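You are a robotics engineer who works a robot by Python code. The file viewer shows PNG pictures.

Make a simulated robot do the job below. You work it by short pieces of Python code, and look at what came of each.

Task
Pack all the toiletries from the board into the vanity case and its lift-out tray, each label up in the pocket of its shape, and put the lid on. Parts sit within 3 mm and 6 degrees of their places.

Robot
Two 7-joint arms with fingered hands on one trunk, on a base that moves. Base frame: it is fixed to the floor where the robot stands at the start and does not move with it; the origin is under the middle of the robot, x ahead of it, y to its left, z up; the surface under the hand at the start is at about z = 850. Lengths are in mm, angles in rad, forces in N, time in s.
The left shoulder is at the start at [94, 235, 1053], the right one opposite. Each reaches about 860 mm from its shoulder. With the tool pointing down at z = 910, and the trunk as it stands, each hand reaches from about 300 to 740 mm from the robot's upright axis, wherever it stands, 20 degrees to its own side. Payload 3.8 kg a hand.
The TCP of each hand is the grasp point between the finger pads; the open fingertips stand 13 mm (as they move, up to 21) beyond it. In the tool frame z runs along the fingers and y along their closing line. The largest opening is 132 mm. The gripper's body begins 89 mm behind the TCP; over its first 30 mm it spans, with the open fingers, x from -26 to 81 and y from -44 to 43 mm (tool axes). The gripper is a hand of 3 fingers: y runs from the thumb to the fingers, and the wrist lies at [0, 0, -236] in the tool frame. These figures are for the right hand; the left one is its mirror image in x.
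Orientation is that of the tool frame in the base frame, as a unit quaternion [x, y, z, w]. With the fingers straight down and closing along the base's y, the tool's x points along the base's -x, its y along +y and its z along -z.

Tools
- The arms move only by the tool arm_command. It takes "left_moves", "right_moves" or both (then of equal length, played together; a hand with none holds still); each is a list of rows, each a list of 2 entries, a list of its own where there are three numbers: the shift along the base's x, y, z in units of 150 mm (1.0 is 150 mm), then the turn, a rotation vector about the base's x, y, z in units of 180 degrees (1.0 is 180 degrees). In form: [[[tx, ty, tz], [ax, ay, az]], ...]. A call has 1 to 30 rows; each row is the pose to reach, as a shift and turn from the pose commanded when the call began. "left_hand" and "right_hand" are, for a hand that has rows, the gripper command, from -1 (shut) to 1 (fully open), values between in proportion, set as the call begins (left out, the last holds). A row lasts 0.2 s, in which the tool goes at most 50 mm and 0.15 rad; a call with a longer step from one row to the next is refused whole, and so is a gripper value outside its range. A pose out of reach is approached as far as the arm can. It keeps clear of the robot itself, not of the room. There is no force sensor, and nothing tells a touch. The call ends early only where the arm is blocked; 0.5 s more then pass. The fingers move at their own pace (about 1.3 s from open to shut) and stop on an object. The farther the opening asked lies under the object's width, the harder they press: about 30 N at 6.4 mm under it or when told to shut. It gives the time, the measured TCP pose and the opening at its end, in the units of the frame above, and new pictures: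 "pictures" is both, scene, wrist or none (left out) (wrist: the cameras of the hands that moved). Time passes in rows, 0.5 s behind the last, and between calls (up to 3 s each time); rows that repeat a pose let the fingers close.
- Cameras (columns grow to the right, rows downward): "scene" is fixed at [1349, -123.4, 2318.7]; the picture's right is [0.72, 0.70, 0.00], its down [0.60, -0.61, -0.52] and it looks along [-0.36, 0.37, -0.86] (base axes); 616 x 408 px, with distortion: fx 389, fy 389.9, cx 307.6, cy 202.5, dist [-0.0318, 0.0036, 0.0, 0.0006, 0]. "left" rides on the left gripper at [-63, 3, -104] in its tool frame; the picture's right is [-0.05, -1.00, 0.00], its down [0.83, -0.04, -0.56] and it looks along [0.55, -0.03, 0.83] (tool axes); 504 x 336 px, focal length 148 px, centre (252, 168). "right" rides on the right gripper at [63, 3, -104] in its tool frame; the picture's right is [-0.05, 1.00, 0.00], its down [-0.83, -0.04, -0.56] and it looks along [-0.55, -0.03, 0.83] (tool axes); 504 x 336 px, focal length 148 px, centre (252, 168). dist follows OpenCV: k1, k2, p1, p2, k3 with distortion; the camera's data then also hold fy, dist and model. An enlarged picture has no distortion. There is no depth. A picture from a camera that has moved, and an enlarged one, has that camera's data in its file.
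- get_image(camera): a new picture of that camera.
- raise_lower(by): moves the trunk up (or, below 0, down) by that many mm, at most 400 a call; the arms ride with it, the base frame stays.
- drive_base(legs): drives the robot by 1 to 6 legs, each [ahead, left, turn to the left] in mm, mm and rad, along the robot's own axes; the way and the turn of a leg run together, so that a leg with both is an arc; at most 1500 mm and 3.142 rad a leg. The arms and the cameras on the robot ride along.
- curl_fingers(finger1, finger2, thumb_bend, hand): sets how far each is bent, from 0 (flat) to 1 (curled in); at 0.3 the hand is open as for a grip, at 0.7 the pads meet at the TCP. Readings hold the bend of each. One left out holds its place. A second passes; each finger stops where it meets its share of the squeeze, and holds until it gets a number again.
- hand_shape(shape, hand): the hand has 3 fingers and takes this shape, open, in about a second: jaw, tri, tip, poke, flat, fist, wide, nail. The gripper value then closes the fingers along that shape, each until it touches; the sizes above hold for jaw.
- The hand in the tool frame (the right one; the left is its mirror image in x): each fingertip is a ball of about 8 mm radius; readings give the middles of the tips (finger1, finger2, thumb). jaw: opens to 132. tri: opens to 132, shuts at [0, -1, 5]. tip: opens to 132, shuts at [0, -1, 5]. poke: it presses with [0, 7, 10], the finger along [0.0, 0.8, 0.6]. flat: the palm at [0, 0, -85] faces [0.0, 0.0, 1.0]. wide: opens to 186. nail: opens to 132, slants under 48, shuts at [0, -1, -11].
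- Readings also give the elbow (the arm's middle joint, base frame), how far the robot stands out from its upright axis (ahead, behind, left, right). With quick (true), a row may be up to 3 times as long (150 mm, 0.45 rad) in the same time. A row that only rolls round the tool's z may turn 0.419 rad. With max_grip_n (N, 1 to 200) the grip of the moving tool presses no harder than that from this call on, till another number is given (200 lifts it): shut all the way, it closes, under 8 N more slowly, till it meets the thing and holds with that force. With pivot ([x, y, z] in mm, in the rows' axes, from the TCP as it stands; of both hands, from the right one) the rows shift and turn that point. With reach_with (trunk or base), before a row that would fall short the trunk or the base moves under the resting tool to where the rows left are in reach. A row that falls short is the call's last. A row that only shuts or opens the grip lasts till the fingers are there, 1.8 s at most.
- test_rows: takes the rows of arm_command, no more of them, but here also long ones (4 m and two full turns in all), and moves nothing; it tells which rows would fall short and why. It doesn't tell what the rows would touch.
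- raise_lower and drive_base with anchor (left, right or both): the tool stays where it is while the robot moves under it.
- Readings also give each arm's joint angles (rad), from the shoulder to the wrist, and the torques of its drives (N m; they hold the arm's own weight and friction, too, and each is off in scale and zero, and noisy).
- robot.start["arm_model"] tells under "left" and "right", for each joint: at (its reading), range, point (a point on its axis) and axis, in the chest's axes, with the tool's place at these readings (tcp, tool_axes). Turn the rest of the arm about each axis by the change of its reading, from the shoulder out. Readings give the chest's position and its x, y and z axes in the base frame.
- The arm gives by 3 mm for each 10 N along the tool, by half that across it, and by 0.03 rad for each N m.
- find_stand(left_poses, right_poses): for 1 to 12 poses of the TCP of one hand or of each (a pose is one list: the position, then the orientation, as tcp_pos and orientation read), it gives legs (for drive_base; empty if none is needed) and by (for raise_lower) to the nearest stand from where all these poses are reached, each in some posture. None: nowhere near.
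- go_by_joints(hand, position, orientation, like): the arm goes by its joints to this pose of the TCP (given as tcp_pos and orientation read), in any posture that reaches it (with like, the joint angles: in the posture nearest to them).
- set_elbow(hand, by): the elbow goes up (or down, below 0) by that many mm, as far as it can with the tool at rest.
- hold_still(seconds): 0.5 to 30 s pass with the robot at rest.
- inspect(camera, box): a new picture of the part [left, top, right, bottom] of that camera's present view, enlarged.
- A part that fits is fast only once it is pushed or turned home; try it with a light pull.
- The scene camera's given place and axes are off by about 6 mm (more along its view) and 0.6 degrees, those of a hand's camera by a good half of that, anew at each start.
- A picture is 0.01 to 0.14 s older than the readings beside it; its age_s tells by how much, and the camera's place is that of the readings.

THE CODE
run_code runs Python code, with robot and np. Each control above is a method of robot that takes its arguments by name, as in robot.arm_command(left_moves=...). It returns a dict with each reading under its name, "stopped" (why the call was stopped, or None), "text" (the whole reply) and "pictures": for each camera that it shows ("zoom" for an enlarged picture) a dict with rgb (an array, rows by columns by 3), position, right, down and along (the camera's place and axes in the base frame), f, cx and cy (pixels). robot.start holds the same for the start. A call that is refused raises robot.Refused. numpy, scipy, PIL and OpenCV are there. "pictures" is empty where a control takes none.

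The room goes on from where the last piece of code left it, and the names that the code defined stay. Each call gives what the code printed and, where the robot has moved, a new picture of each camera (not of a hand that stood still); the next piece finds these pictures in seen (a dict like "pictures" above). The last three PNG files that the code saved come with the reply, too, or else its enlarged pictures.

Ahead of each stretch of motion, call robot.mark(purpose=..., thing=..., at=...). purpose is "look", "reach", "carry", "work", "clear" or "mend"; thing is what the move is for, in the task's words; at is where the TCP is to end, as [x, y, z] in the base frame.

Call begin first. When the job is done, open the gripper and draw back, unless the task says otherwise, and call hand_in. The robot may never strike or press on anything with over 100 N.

Request:
begin()

```text
The code runs in /workdir/runs/start0.
t: 0.0
left_tcp_pos: [566.2, 241.4, 962.1]
left_orientation: [0.0, 1.0, -0.001, 0.001]
left_grip_width: 131.8
left_shape: jaw
left_bend: [0.3, 0.3, 0.3]
left_fingertips: [[-12.2, 73.9, 4.8], [12.1, 73.9, 5.2], [-0.1, -75.6, 3.7]]
left_joint angles: [1.936, 1.161, -0.932, 1.506, -1.494, 1.923, -0.754]
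left_joint torques: [14.91, 5.17, 5.69, 0.01, -0.07, 0.01, -0.01]
left_elbow: [352.8, 427.1, 1094.3]
right_tcp_pos: [439.6, -1.6, 1066.1]
right_orientation: [0.0, 1.0, 0.0, 0.0]
right_grip_width: 131.8
right_shape: jaw
right_bend: [0.3, 0.3, 0.3]
right_fingertips: [[12.6, 74.3, 5.0], [-12.4, 74.3, 5.0], [0.3, -75.2, 4.5]]
right_joint angles: [2.32, 0.7, -0.948, 1.566, 1.901, -2.011, -0.056]
right_joint torques: [13.85, 5.26, 3.77, -1.43, 0.16, -0.04, -0.06]
right_elbow: [397.8, -265.2, 1167.5]
trunk travel left (down, up): [-350.0, 132.0]
robot x, y, heading: [2.2, 2.1, -0.005]
stands out: [652.0, 280.0, 499.0, 335.0]
chest position: [45.7, 0.8, 1048.9]
chest axes: [[0.874, 0.0, -0.4859], [0.0, 1.0, 0.0], [0.4859, 0.0, 0.874]]
at 0 s; pictures: scene, right, left
```

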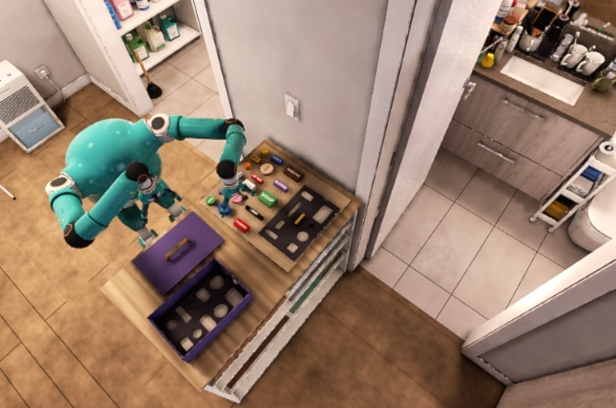

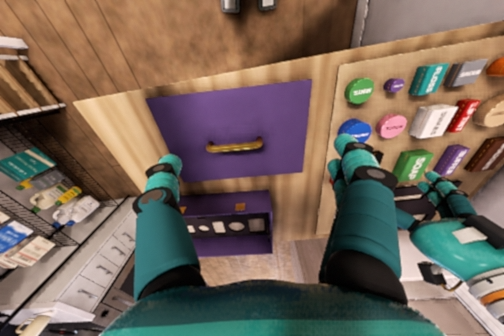

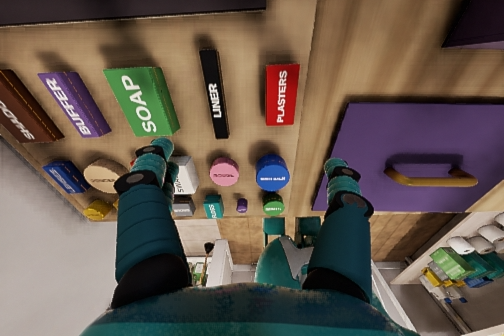

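```python
import numpy as np, json
from PIL import Image
print(robot.start.keys())
for k,v in robot.start['pictures'].items():
    print(k,{a:(b if a!='rgb' else b.shape) for a,b in v.items()})
print(robot.start['arm_model'])
r=robot.inspect(camera='scene',box=[200,130,350,280])
print(r['text'])
z=r['pictures']['zoom']; print({a:(b if a!='rgb' else b.shape) for a,b in z.items()})
Image.fromarray(z['rgb']).save('a.png')
r=robot.inspect(camera='scene',box=[120,200,270,370])
z=r['pictures']['zoom']
Image.fromarray(z['rgb']).save('b.png')
```

```text
dict_keys(['stopped', 'text', 't', 'left_tcp_pos', 'left_orientation', 'left_grip_width', 'left_shape', 'left_bend', 'left_fingertips', 'left_joint angles', 'left_joint torques', 'left_elbow', 'right_tcp_pos', 'right_orientation', 'right_grip_width', 'right_shape', 'right_bend', 'right_fingertips', 'right_joint angles', 'right_joint torques', 'right_elbow', 'trunk travel left (down, up)', 'robot x, y, heading', 'stands out', 'chest position', 'chest axes', 'pictures', 'arm_model'])
scene {'position': array([1349. , -123.4, 2318.7]), 'right': array([0.7156, 0.6985, 0.    ]), 'down': array([ 0.5981, -0.6127, -0.5166]), 'along': array([-0.3609,  0.3697, -0.8562]), 'f': 389.0, 'cx': 307.6, 'cy': 202.5, 'fy': 389.9, 'dist': array([-0.0318,  0.0036,  0.    ,  0.0006,  0.    ]), 'model': 'radial', 'age_s': 0.098, 'rgb': (408, 616, 3)}
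right {'position': array([ 376.9,    1.2, 1170.7]), 'right': array([5.370e-02, 9.986e-01, 5.000e-04]), 'down': array([ 0.8309, -0.0449,  0.5547]), 'along': array([ 0.554 , -0.0294, -0.832 ]), 'f': 148.2, 'cx': 252.0, 'cy': 168.0, 'age_s': 0.112, 'rgb': (336, 504, 3)}
left {'position': array([ 626.7,  245.3, 1065.9]), 'right': array([ 5.150e-02, -9.986e-01, -8.000e-04]), 'down': array([-0.8297, -0.0433,  0.5566]), 'along': array([-0.5558, -0.028 , -0.8308]), 'f': 148.2, 'cx': 252.0, 'cy': 168.0, 'age_s': 0.094, 'rgb': (336, 504, 3)}
{'left': {'at': [1.93609, 1.16134, -0.93113, 1.50604, -1.4933, 1.923, -0.75363], 'range': [[-1.15192, 2.96706], [-0.40143, 2.56563], [-2.56563, 2.56563], [0.03491, 2.51327], [-2.86234, 2.86234], [-2.00713, 2.00713], [-3.00197, 3.00197]], 'point': [[20.0, 173.9, 0.0], [39.1, 234.7, 26.5], [97.9, 298.2, 69.6], [245.7, 424.7, 187.8], [300.5, 380.3, 258.2], [380.2, 241.8, 382.4], [406.9, 241.8, 334.3]], 'axis': [[0.0, -0.9553, -0.2955], [-0.3573, -0.276, 0.8923], [-0.6084, -0.656, -0.4466], [0.7096, -0.1978, -0.6762], [-0.3939, 0.6844, -0.6135], [0.6374, 0.6843, 0.3541], [-0.4857, 0.0, 0.8742]], 'slides': [False, False, False, False, False, False, False], 'tcp': [495.0, 241.8, 175.8], 'tool_axes': [[-0.8742, -0.0001, -0.4857], [-0.0001, 1.0, -0.0001], [0.4857, 0.0, -0.8742]]}, 'right': {'at': [2.31919, 0.69935, -0.94754, 1.56486, 1.90101, -2.0101, -0.05568], 'range': [[-1.15192, 2.96706], [-0.40143, 2.56563], [-2.56563, 2.56563], [0.03491, 2.51327], [-2.86234, 2.86234], [-2.00713, 2.00713], [-3.00197, 3.00197]], 'point': [[20.0, -173.9, 0.0], [35.0, -232.8, 32.7], [100.3, -250.8, 101.8], [247.7, -266.0, 274.5], [252.3, -185.7, 333.3], [219.6, -2.8, 413.6], [246.3, -2.8, 365.6]], 'axis': [[0.0, -0.9553, 0.2955], [0.6804, -0.2166, -0.7001], [0.6752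, -0.1861, 0.7138], [-0.7188, -0.3835, 0.5799], [-0.1618, 0.9035, 0.3969], [0.8727, -0.0567, 0.4849], [0.4857, 0.0003, -0.8741]], 'slides': [False, False, False, False, False, False, False], 'tcp': [334.4, -2.8, 207.0], 'tool_axes': [[-0.8741, 0.0011, -0.4857], [0.0008, 1.0, 0.0008], [0.4857, 0.0003, -0.8741]]}}
2.73 times; it has an f, cx and cy of its own
{'position': array([1349. , -123.4, 2318.7]), 'right': array([0.7156, 0.6985, 0.    ]), 'down': array([ 0.5981, -0.6127, -0.5166]), 'along': array([-0.3609,  0.3697, -0.8562]), 'f': 1063.3, 'cx': 397.7, 'cy': 198.3, 'age_s': 0.098, 'rgb': (411, 616, 3)}
at 0 s; pictures: a.png, b.png
```

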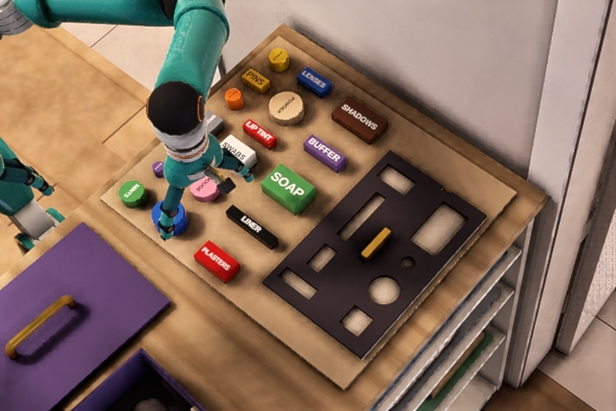

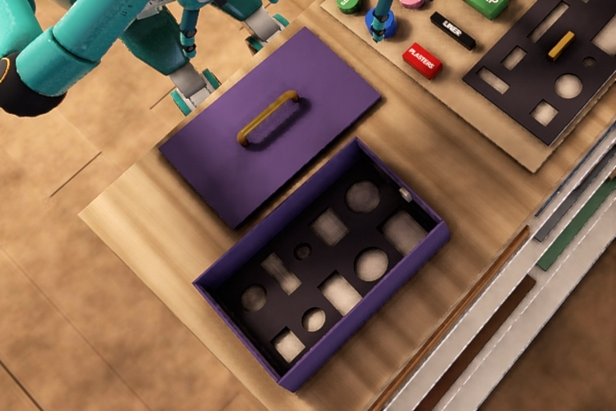

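```python
import pickle, os
Z={}
def zoom(cam,box,name,scale=2):
    r=robot.inspect(camera=cam,box=box)
    z=r['pictures']['zoom']; Z[name]=z
    im=Image.fromarray(z['rgb'])
    if scale!=1: im=im.resize((im.width*scale,im.height*scale),Image.BICUBIC)
    im.save(name+'.png')
    print(name,r['text'],z['f'],z['cx'],z['cy'],z['rgb'].shape)
    return z
zoom('scene',[200,138,302,206],'s_items1')
zoom('scene',[195,175,297,243],'s_items2')
zoom('scene',[245,185,347,265],'s_tray')
print(os.getcwd())
```

```text
s_items1 6.02 times; it has an f, cx and cy of its own 2340.3 649.7 389.0 (411, 616, 3)
s_items2 6.02 times; it has an f, cx and cy of its own 2340.3 679.7 166.2 (411, 616, 3)
s_tray 5.14 times; it has an f, cx and cy of its own 1997.9 367.8 89.6 (411, 616, 3)
/workdir/runs/start0
at 0 s; pictures: s_items1.png, s_items2.png, s_tray.png
```

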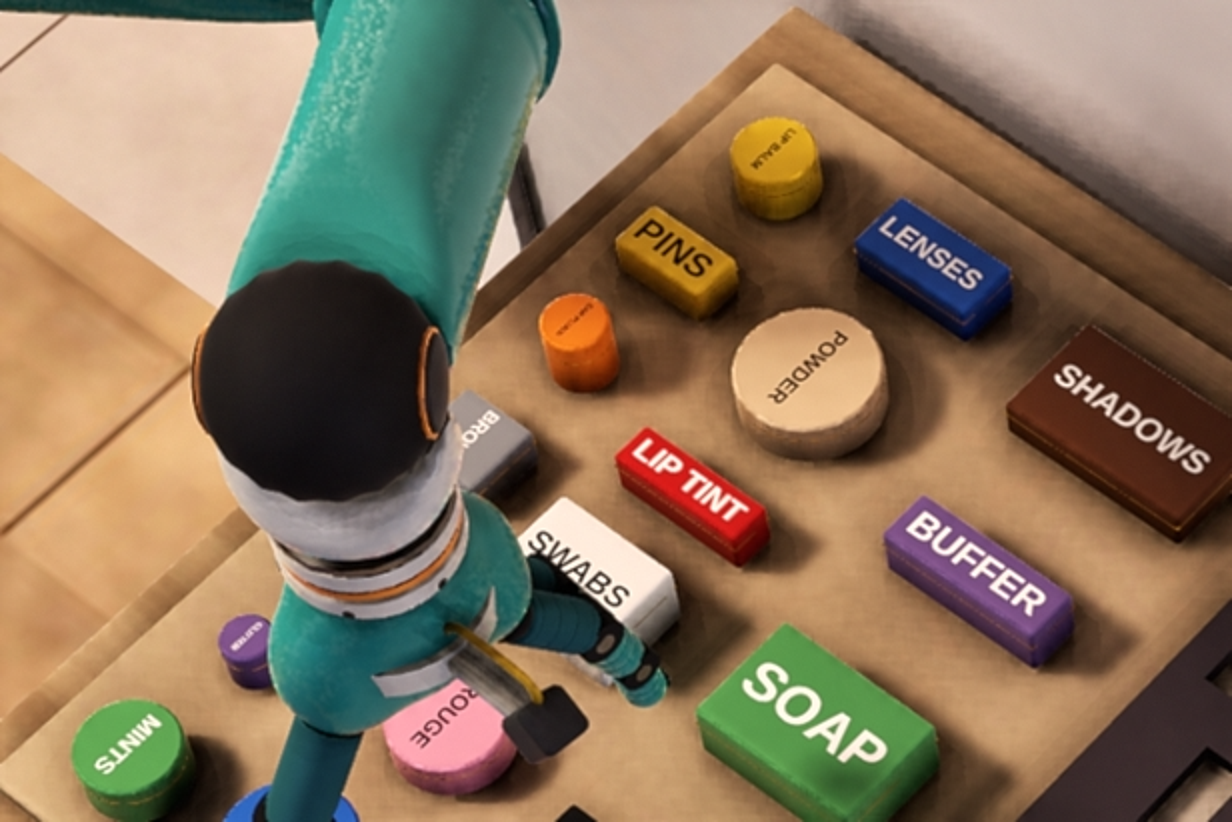

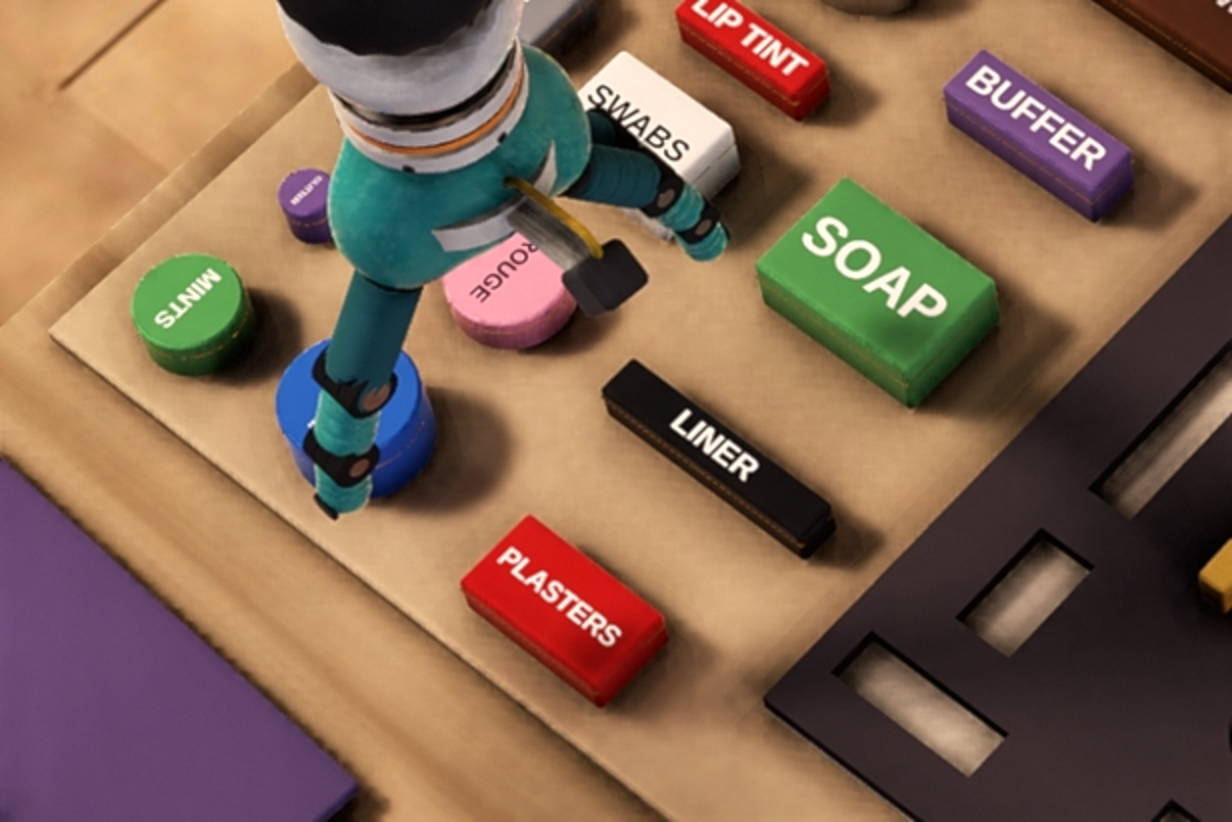

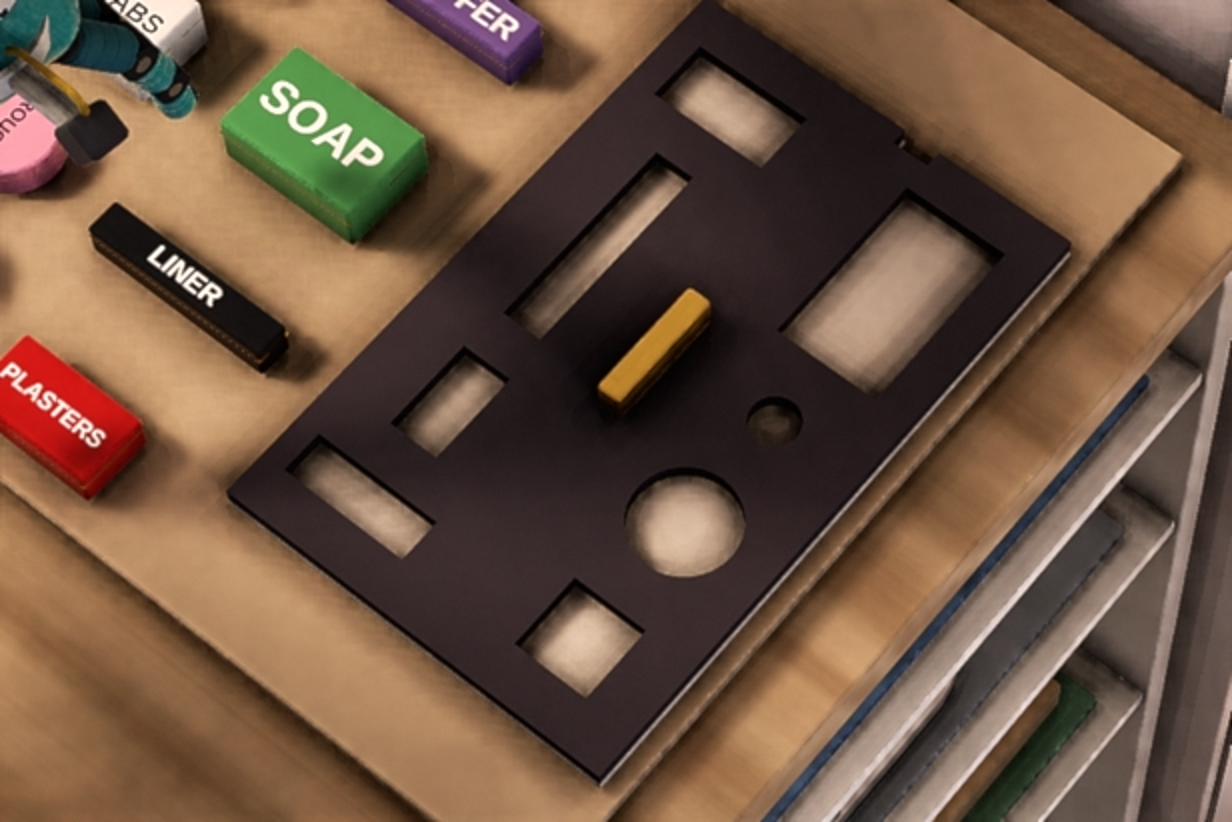

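```python
zoom('scene',[143,255,257,365],'s_case')
zoom('scene',[160,255,262,323],'s_case1')
zoom('scene',[135,297,237,365],'s_case2')
```

```text
s_case 3.68 times; it has an f, cx and cy of its own 1431.7 707.7 -193.2 (411, 616, 3)
s_case1 5.97 times; it has an f, cx and cy of its own 2323.4 888.8 -313.4 (411, 616, 3)
s_case2 5.91 times; it has an f, cx and cy of its own 2297.6 1033.4 -558.9 (411, 616, 3)
at 0 s; pictures: s_case.png, s_case1.png, s_case2.png
```

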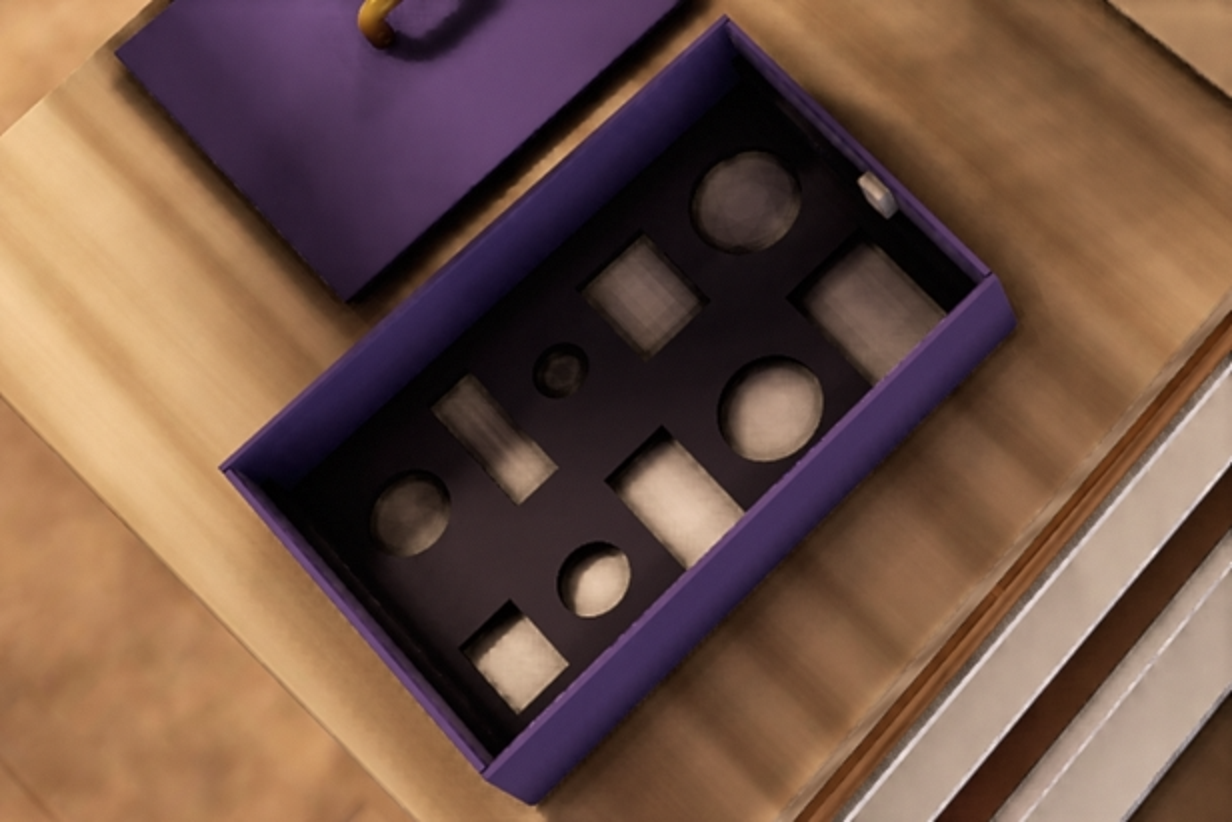

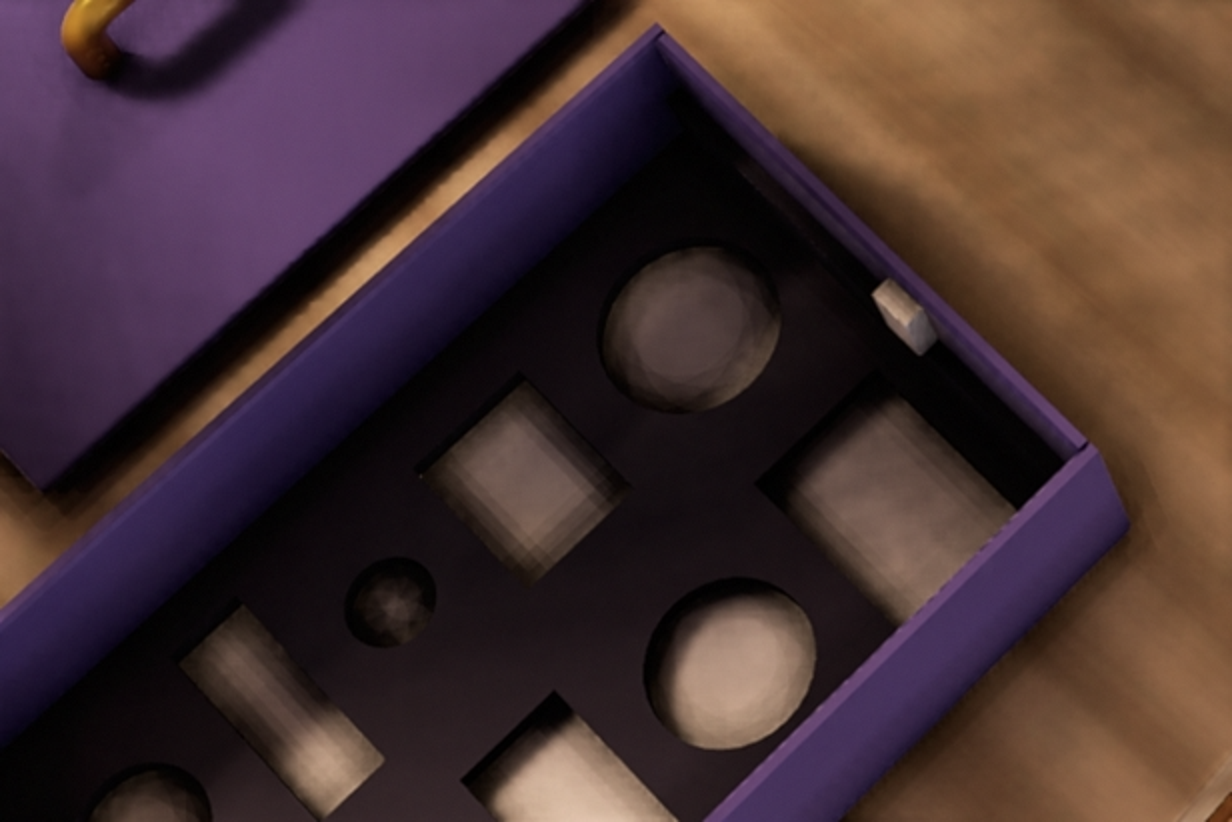

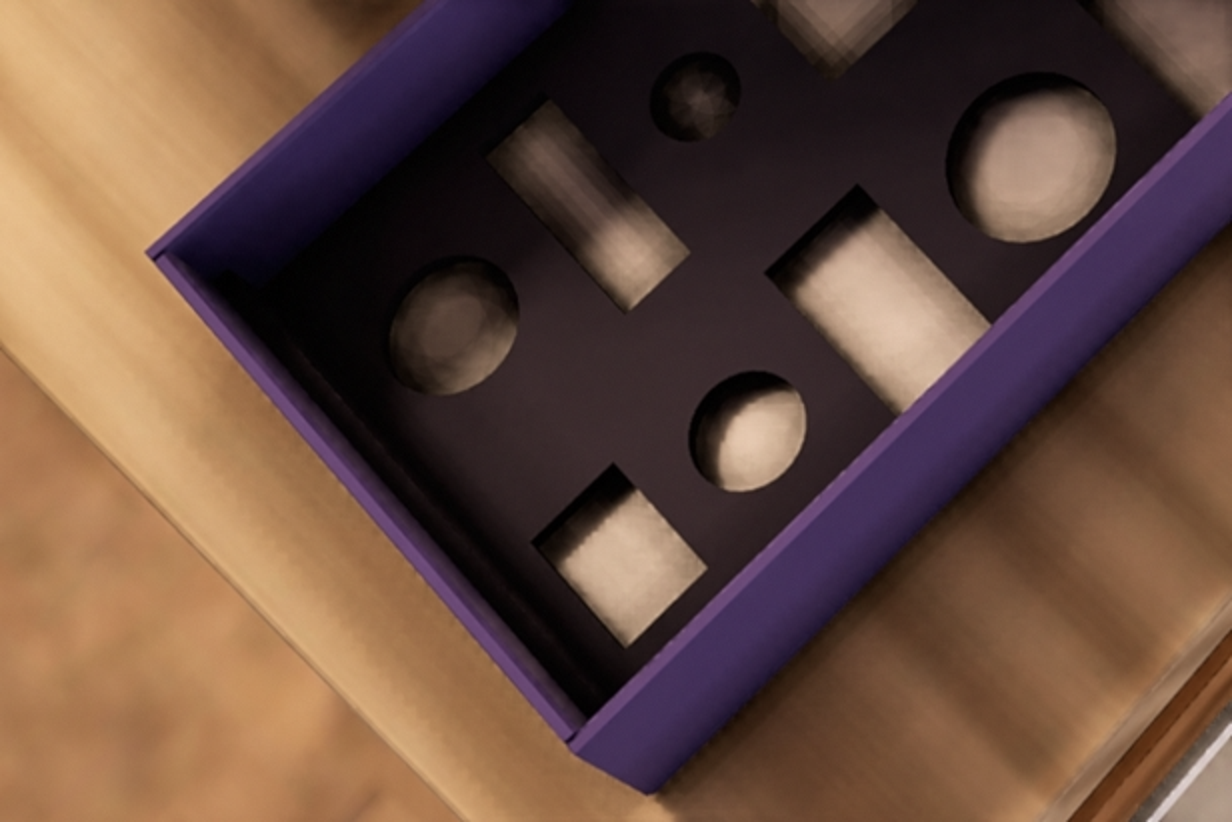

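```python
zoom('scene',[125,207,235,300],'s_lid')
zoom('right',[140,150,340,270],'r0_case')
zoom('right',[320,50,504,200],'r0_items')
```

```text
s_lid 4.38 times; it has an f, cx and cy of its own 1703.4 870.8 -19.7 (411, 616, 3)
r0_case 2.52 times; it has an f, cx and cy of its own 373.4 282.2 62.2 (336, 504, 3)
r0_items 2.24 times; it has an f, cx and cy of its own 331.9 -60.5 264.3 (336, 504, 3)
at 0 s; pictures: s_lid.png, r0_case.png, r0_items.png
```

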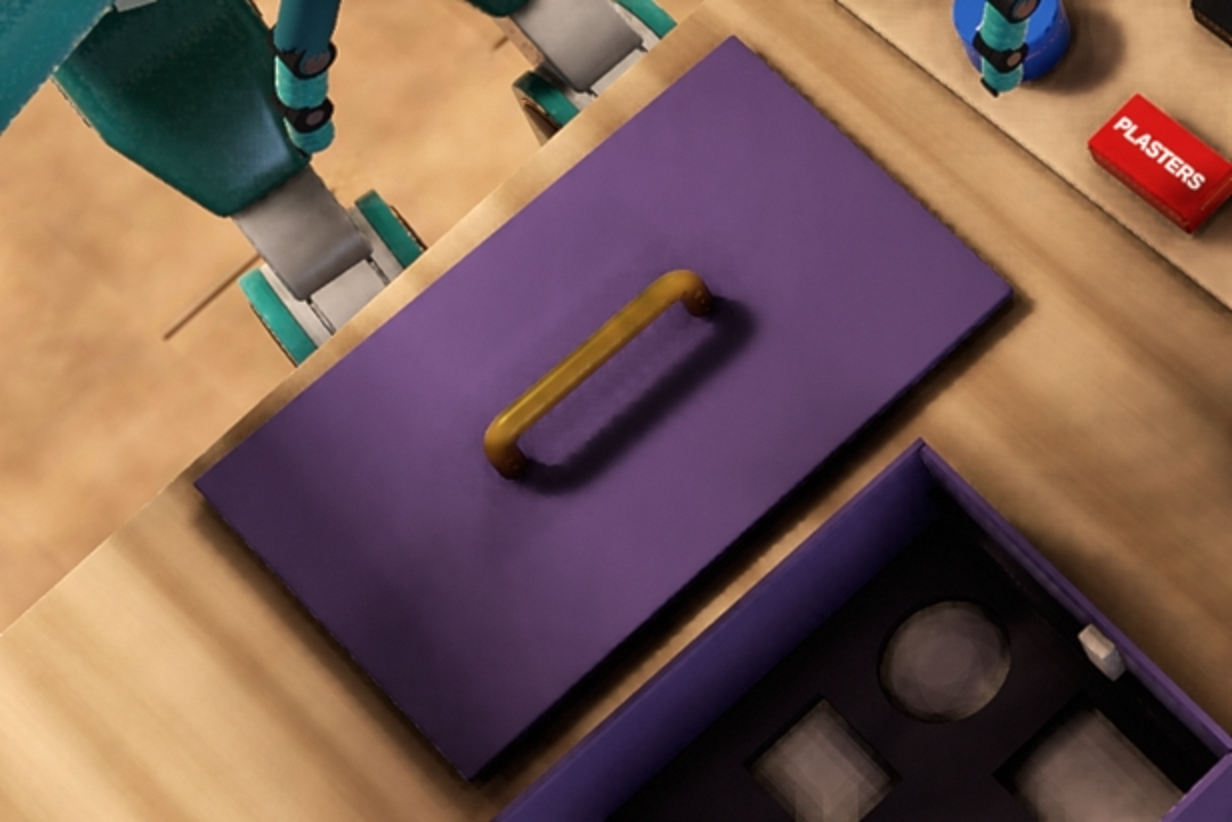

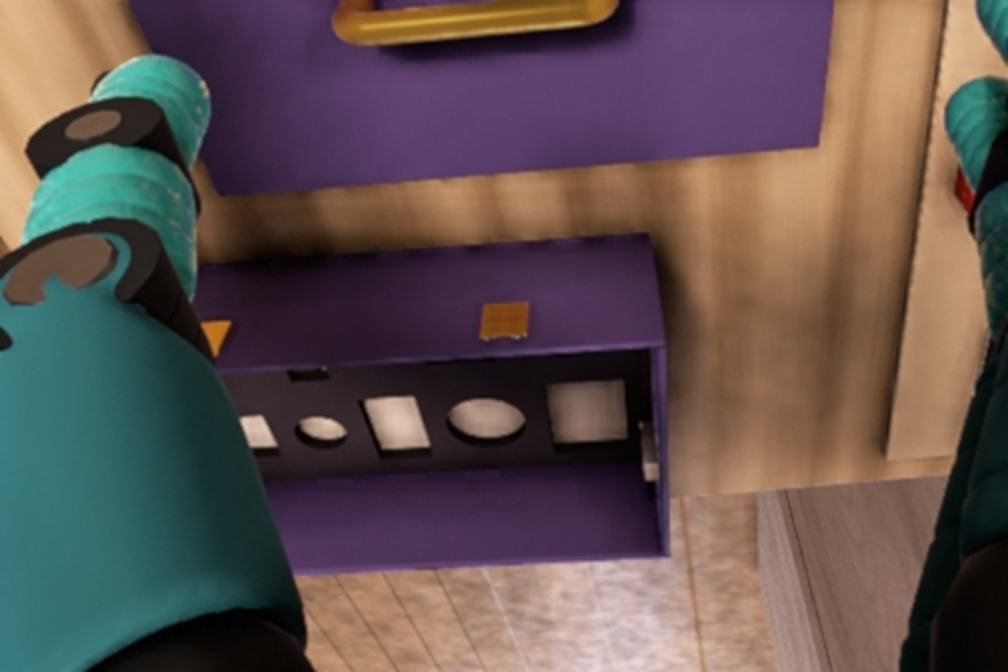

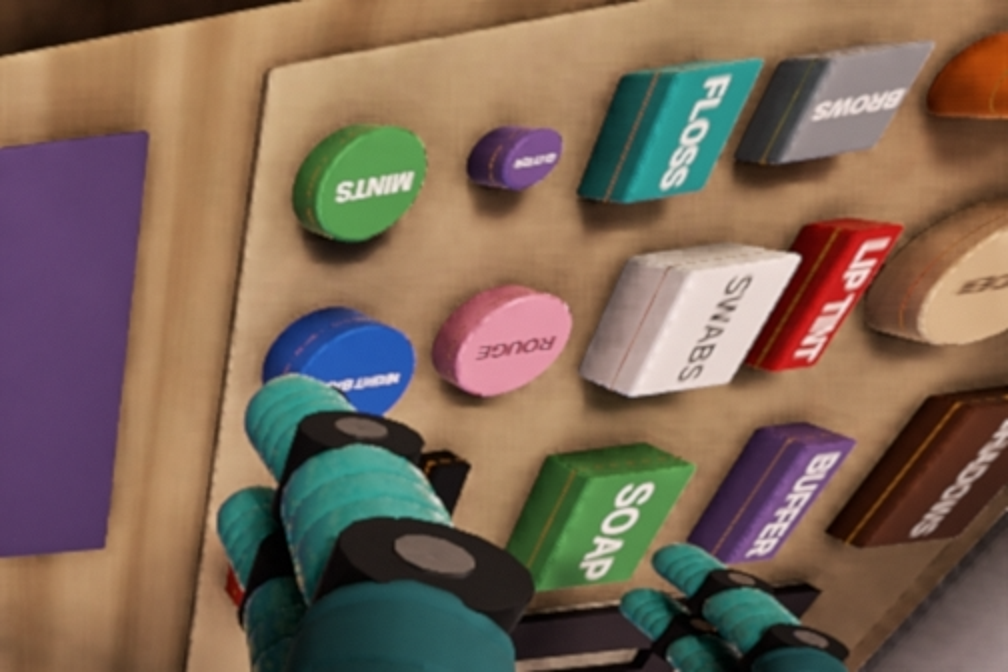

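```python
zoom('left',[170,30,340,145],'l0_a')
zoom('left',[170,130,310,225],'l0_b')
zoom('left',[0,50,210,230],'l0_c')
```

```text
l0_a 2.92 times; it has an f, cx and cy of its own 433.0 243.2 403.2 (336, 504, 3)
l0_b 3.54 times; it has an f, cx and cy of its own 524.1 294.4 134.4 (336, 504, 3)
l0_c 1.87 times; it has an f, cx and cy of its own 276.6 470.4 220.3 (336, 504, 3)
at 0 s; pictures: l0_a.png, l0_b.png, l0_c.png
```

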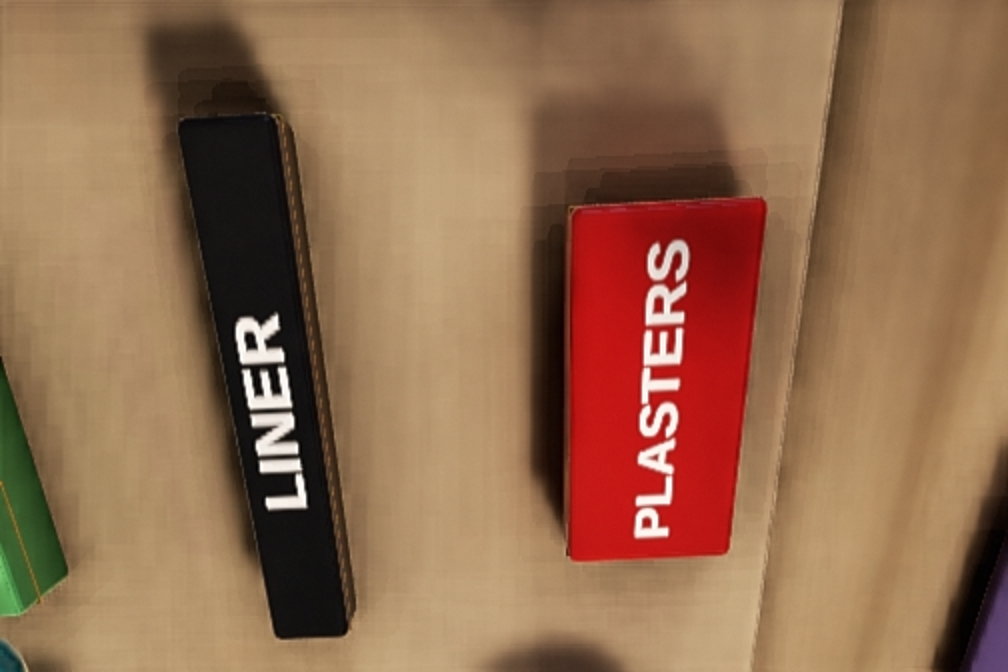

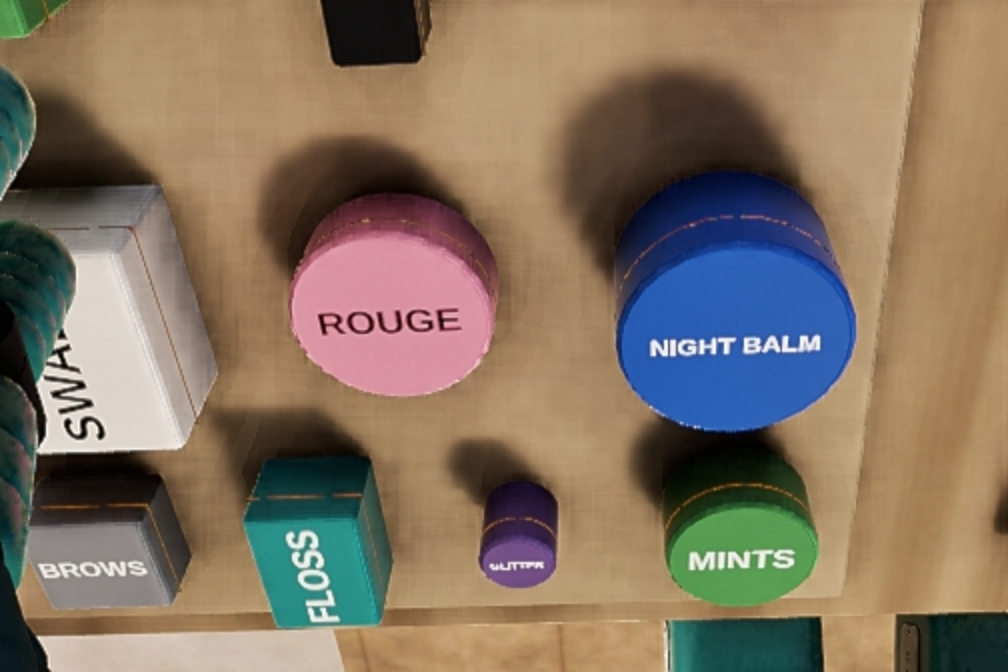

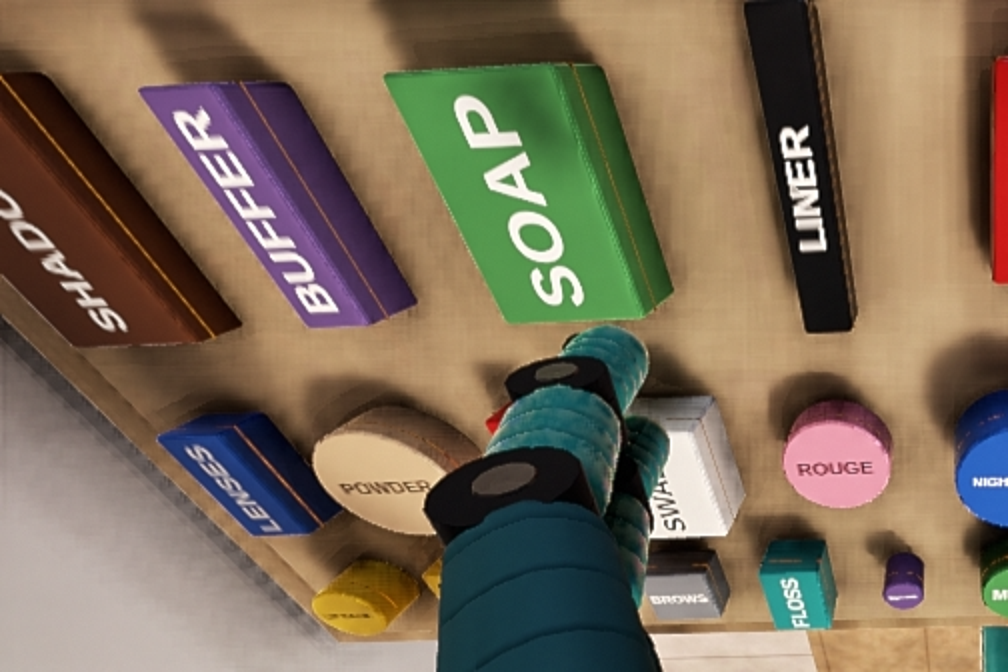

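```python
from scipy.spatial.transform import Rotation as Rot
np.set_printoptions(precision=1,suppress=True,linewidth=160)
def ray(c,u,v,s=2):
    # u,v in the upscaled picture (scale s)
    u=(u+0.5)/s-0.5; v=(v+0.5)/s-0.5
    d=np.array(c['along'])+np.array(c['right'])*(u-c['cx'])/c['f']+np.array(c['down'])*(v-c['cy'])/c['f']
    return np.array(c['position'],float),d/np.linalg.norm(d)
def onz(name,u,v,z,s=2):
    o,d=ray(Z[name],u,v,s); return o+d*(z-o[2])/d[2]
def tri(obs):
    A=np.zeros((3,3));b=np.zeros(3);L=[]
    for n,u,v in obs:
        o,d=ray(Z[n],u,v);M=np.eye(3)-np.outer(d,d);A+=M;b+=M@o;L.append((o,M))
    p=np.linalg.solve(A,b); return p,[round(float(np.linalg.norm(M@(p-o))),1) for o,M in L]
print('board corner',tri([('s_items2',50,331),('l0_b',840,597),('r0_items',269,70)]))
print('board corner L/R',tri([('l0_b',840,597),('r0_items',269,70)]))
print('mints',tri([('s_items2',188,300),('l0_b',741,559),('r0_items',374,185)]),tri([('l0_b',741,559),('r0_items',374,185)]))
print('rouge',tri([('l0_b',390,320),('r0_items',516,348)]))
print('glitter',tri([('l0_b',517,566),('r0_items',536,161)]))
print('soap',tri([('l0_c',515,200),('r0_items',616,530)]))
print('buffer',tri([('l0_c',255,215),('r0_items',792,505)]))
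for n,pts,z in [('s_tray',[(228,494),(600,779),(1070,245),(712,0)],865),('s_case',[(220,467),(726,15),(995,274),(485,775)],930),('s_lid',[(194,484),(734,36),(1013,291),(472,777)],860),('s_case',[(535,803),(1016,322)],850)]:
    print(n,[onz(n,u,v,z) for u,v in pts])
print('case top',tri([('s_case',726,15),('r0_case',665,344)]),tri([('s_case',995,274),('r0_case',669,555)]))
print('case bot',onz('r0_case',648,234,845))
print('lid',tri([('s_lid',1013,291),('r0_case',817,146)]),tri([('s_lid',472,777),('r0_case',220,194)]))
```

```text
board corner (array([382.9, 162.7, 857.6]), [13.9, 7.8, 9.7])
board corner L/R (array([377.7, 155. , 859.3]), [3.5, 3.5])
mints (array([422.8, 201.7, 879.5]), [13.2, 8.8, 7.7]) (array([417.9, 193.8, 882.1]), [2.3, 2.3])
rouge (array([488.3, 280.8, 880.4]), [1.6, 1.6])
glitter (array([413.1, 251.7, 883.1]), [1.9, 1.9])
soap (array([587.8, 372.2, 885.7]), [0.7, 0.7])
buffer (array([578.6, 456.1, 883.6]), [0.7, 0.7])
s_tray [array([692.8, 253.8, 865. ]), array([888.8, 272.1, 865. ]), array([859.2, 579.5, 865. ]), array([664.7, 562.5, 865. ])]
s_case [array([ 686.8, -267.1,  930. ]), array([676.6,  49.5, 930. ]), array([881.6,  55.8, 930. ]), array([ 891.5, -261.3,  930. ])]
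s_lid [array([ 422.3, -188.5,  860. ]), array([408.3, 128. , 860. ]), array([614.8, 135.6, 860. ]), array([ 627.9, -179.1,  860. ])]
s_case [array([ 892.6, -260. ,  850. ]), array([881.8,  56.7, 850. ])]
case top (array([674.4,  42.5, 924.3]), [7.6, 7.6]) (array([879.9,  49.1, 923.8]), [7.4, 7.4])
case bot [672.4  33.8 845. ]
lid (array([611.6, 129.8, 849.4]), [7.6, 7.6]) (array([ 621.9, -187.5,  857.8]), [9.3, 9.3])
at 0 s; pictures: none, as the robot has not moved
```

```python
qd=[0,1,0,0]
def P(x,y,z,yaw=0,pitch=0):
    R=Rot.from_euler('z',yaw,degrees=True)*Rot.from_euler('y',-pitch,degrees=True)*Rot.from_quat(qd)
    return [x,y,z]+list(map(float,R.as_quat()))
for nm,ps in [('tray far',[P(840,310,880),P(830,500,880)]),('tray near',[P(720,310,880),P(700,520,880)]),('case far',[P(835,-220,880),P(830,0,880)]),('case near',[P(730,-220,880),P(725,0,880)]),('items',[P(415,190,875),P(400,540,875),P(580,550,875),P(600,220,875)]),('all',[P(415,190,875),P(400,540,875),P(580,550,875),P(600,220,875),P(835,-220,880),P(830,0,880),P(840,310,880),P(830,500,880)])]:
    print(nm,'L',robot.find_stand(left_poses=ps)['text'])
    print(nm,'R',robot.find_stand(right_poses=ps)['text'])
r=robot.test_rows(left_moves=[[[(840-566)/150,(310-241)/150,(900-962)/150],[0,0,0]]]);print(r['text'])
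r=robot.test_rows(left_moves=[[[(840-566)/150,(-220-241)/150,(900-962)/150],[0,0,0]]]);print(r['text'])
r=robot.test_rows(right_moves=[[[(840-440)/150,(-220-0)/150,(900-1066)/150],[0,0,0]]]);print(r['text'])
zoom('scene',[40,90,270,300],'s_robot')
zoom('right',[150,0,400,100],'r0_base')
zoom('left',[200,190,380,310],'l0_base')
```

```text
tray far L legs: [[1200.0, 375.0, 0.0]]
by: 100.0
tray far R legs: [[1200.0, 600.0, 0.0]]
by: 0.0
tray near L legs: [[75.0, 150.0, 0.0], [0.0, 0.0, -0.262]]
by: 0.0
tray near R legs: [[75.0, 150.0, 0.0], [0.0, 0.0, 1.571]]
by: 0.0
case far L legs: [[525.0, -675.0, 0.0]]
by: 0.0
case far R legs: [[75.0, -75.0, 0.0], [0.0, 0.0, 1.047]]
by: 0.0
case near L legs: [[75.0, -225.0, 0.0], [0.0, 0.0, -0.524]]
by: 0.0
case near R legs: [[75.0, 0.0, 0.0], [0.0, 0.0, 0.524]]
by: 0.0
items L legs: [[75.0, 75.0, 0.0]]
by: 0.0
items R legs: [[0.0, 225.0, 0.0], [0.0, 0.0, 1.047]]
by: -200.0
all L legs: None
by: None
all R legs: None
by: None
left hand would fall short: row 1 (row 1: the arm is stretched; short by 140.0 mm and 0.0 rad; no clear posture reaches the last pose from here; it does with the base 200.0 mm ahead and 0.0 to the left; with reach_with the robot looks for a place from which the rows are in reach)
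left fingertips at the last pose, as now bent (base frame): [[851.0, 385.0, 895.0], [827.0, 385.0, 895.0], [839.0, 236.0, 896.0]]
left hand would fall short: row 1 (row 1: the arm is stretched; short by 313.0 mm and 0.0 rad; no clear posture reaches the last pose from here; it does with the base 318.0 mm ahead and -318.0 to the left; with reach_with the robot looks for a place from which the rows are in reach)
left fingertips at the last pose, as now bent (base frame): [[851.0, -145.0, 895.0], [827.0, -145.0, 895.0], [839.0, -294.0, 896.0]]
right hand would fall short: row 1 (row 1: the arm is stretched; short by 173.0 mm and 0.0 rad; no clear posture reaches the last pose from here; it does with the base 200.0 mm ahead and 0.0 to the left; with reach_with the robot looks for a place from which the rows are in reach)
right fingertips at the last pose, as now bent (base frame): [[828.0, -149.0, 897.0], [852.0, -149.0, 897.0], [839.0, -298.0, 898.0]]
s_robot 1.93 times; it has an f, cx and cy of its own 748.9 606.6 220.0 (411, 616, 3)
r0_base 2.02 times; it has an f, cx and cy of its own 298.7 205.6 338.7 (336, 504, 3)
l0_base 2.80 times; it has an f, cx and cy of its own 414.9 145.6 -61.6 (336, 504, 3)
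at 0 s; pictures: scene, s_robot.png, r0_base.png, l0_base.png
```

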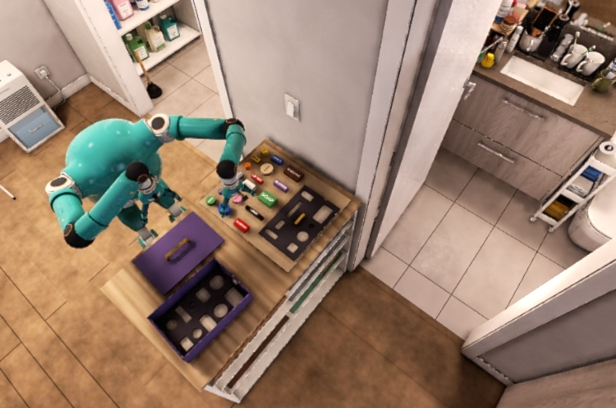

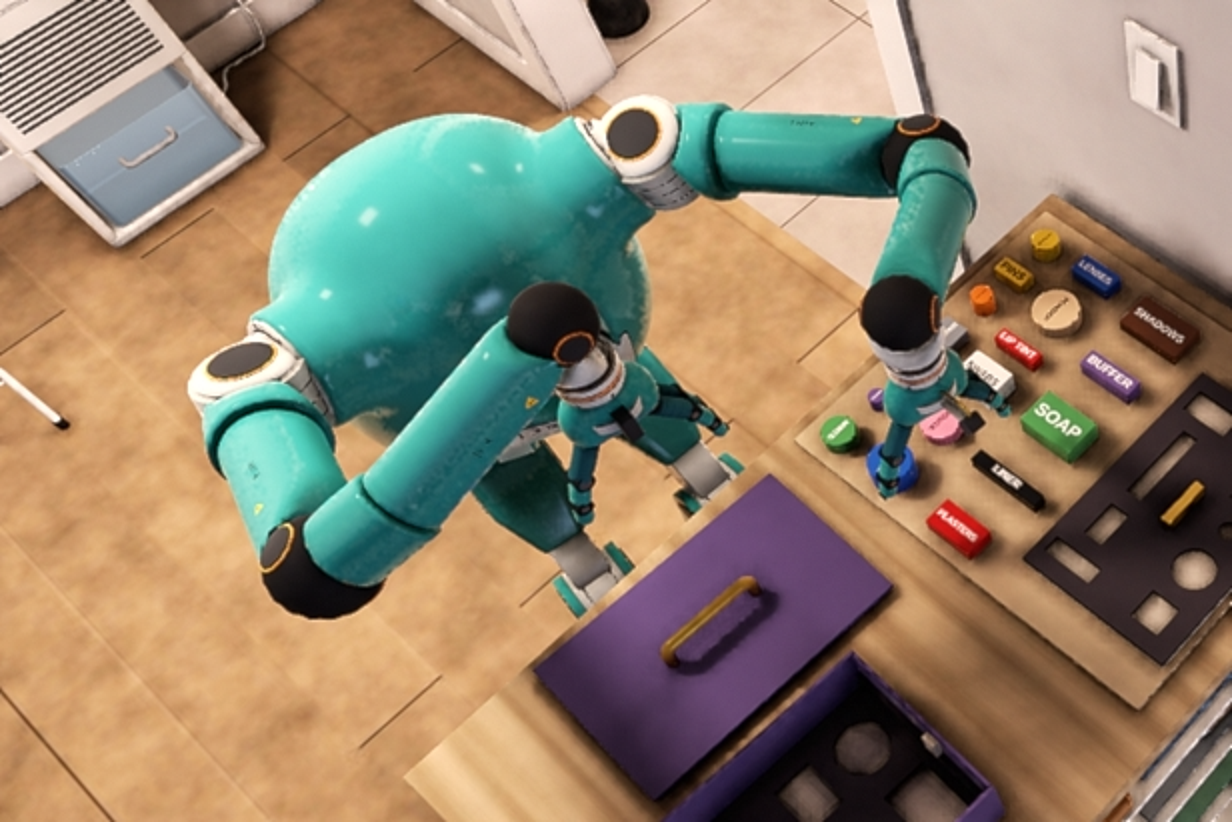

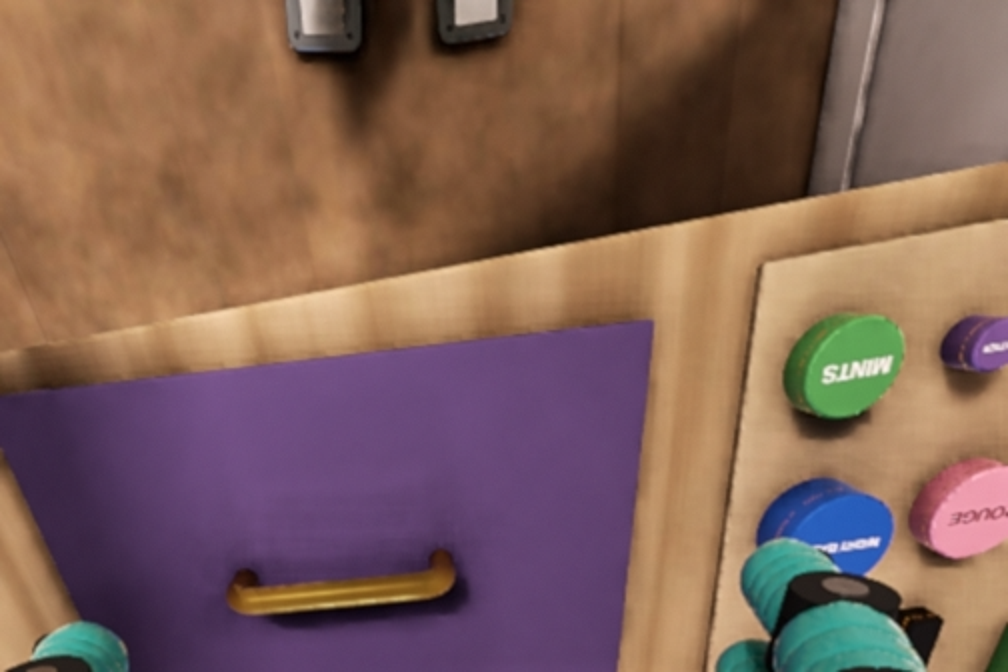

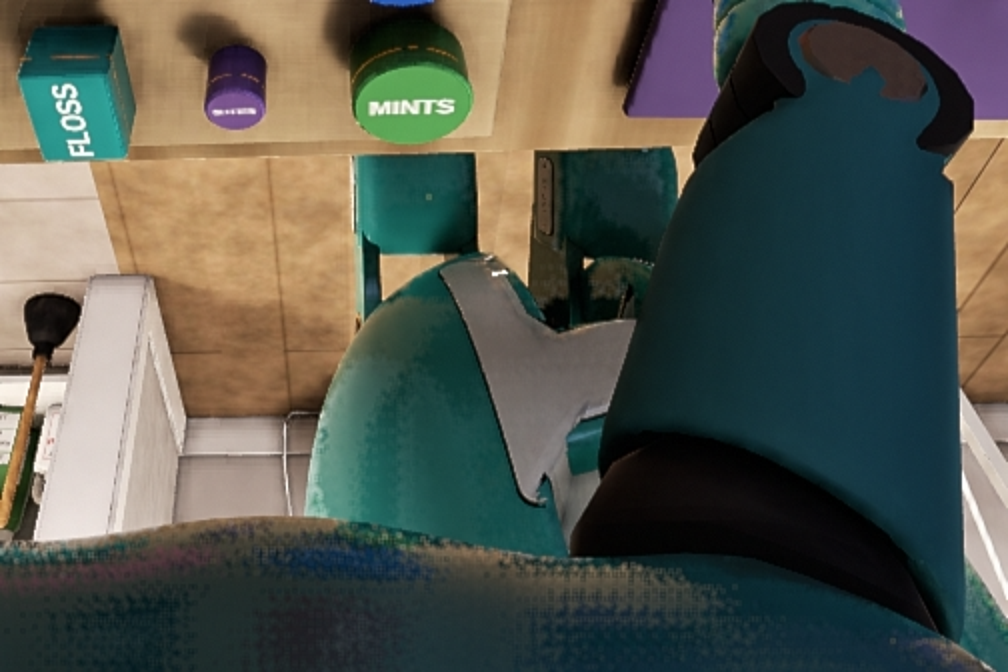

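```python
print('feet',onz('r0_base',325,53,20),onz('r0_base',475,42,20))
print('table front',onz('r0_base',0,353,850),onz('r0_base',1005,163,850),onz('l0_base',100,163,850),onz('l0_base',600,147,850))
print('table corners',onz('s_robot',405,777,845),onz('s_robot',1052,195,845))
print('wall foot',onz('r0_base',835,0,0),onz('r0_base',808,195,0))
def proj(c,p,s=2):
    d=np.array(p,float)-c['position']; z=d@c['along']
    u=c['cx']+c['f']*(d@c['right'])/z; v=c['cy']+c['f']*(d@c['down'])/z
    return np.stack([(u+.5)*s-.5,(v+.5)*s-.5],-1)
for z in (300,400,500): print('knee',z,onz('s_robot',540,550,z),onz('s_robot',690,450,z),onz('l0_base',420,153,z),onz('l0_base',420,253,z))
for z in (800,850,900,950,1000): print('belly',z,onz('l0_base',480,255,z))
zoom('scene',[105,175,205,250],'s_legs')
zoom('scene',[180,230,400,408],'s_far')
AM=robot.start['arm_model']
for h in AM:
    p=np.array(AM[h]['point']); print(h,np.linalg.norm(p[3]-p[1]),np.linalg.norm(p[5]-p[3]),np.linalg.norm(p[5]-AM[h]['tcp']))
```

```text
feet [ 113.8 -102.6   20. ] [114.2 101.7  20. ]
table front [ 395.3 -194.8  850. ] [350.3 246.3 850. ] [338.4 308.8 850. ] [359.  108.1 850. ]
table corners [ 420.  -343.3  845. ] [324.8 630.6 845. ]
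wall foot [ 95.8 585.4   0. ] [301.9 613.4   0. ]
knee 300 [-94.1 -99.2 300. ] [-77.4 162.2 300. ] [-349.7   12.   300. ] [-595.1  -21.9  300. ]
knee 400 [ -22.6 -100.4  400. ] [ -6.8 148.  400. ] [-222.2   42.5  400. ] [-435.5   12.9  400. ]
knee 500 [  48.9 -101.6  500. ] [ 63.9 133.9 500. ] [-94.7  72.9 500. ] [-276.    47.8  500. ]
belly 800 [202.4 119.  800. ]
belly 850 [282.2 142.8 850. ]
belly 900 [362.  166.5 900. ]
belly 950 [441.8 190.3 950. ]
belly 1000 [ 521.5  214.  1000. ]
s_legs 5.43 times; it has an f, cx and cy of its own 2113.9 1143.4 150.6 (411, 616, 3)
s_far 2.28 times; it has an f, cx and cy of its own 886.9 349.0 -62.7 (411, 616, 3)
left 323.7302117504636 299.0180930980598 236.3527025443119
right 323.7449150179814 299.01949769204015 236.35270254431197
at 0 s; pictures: s_legs.png, s_far.png
```

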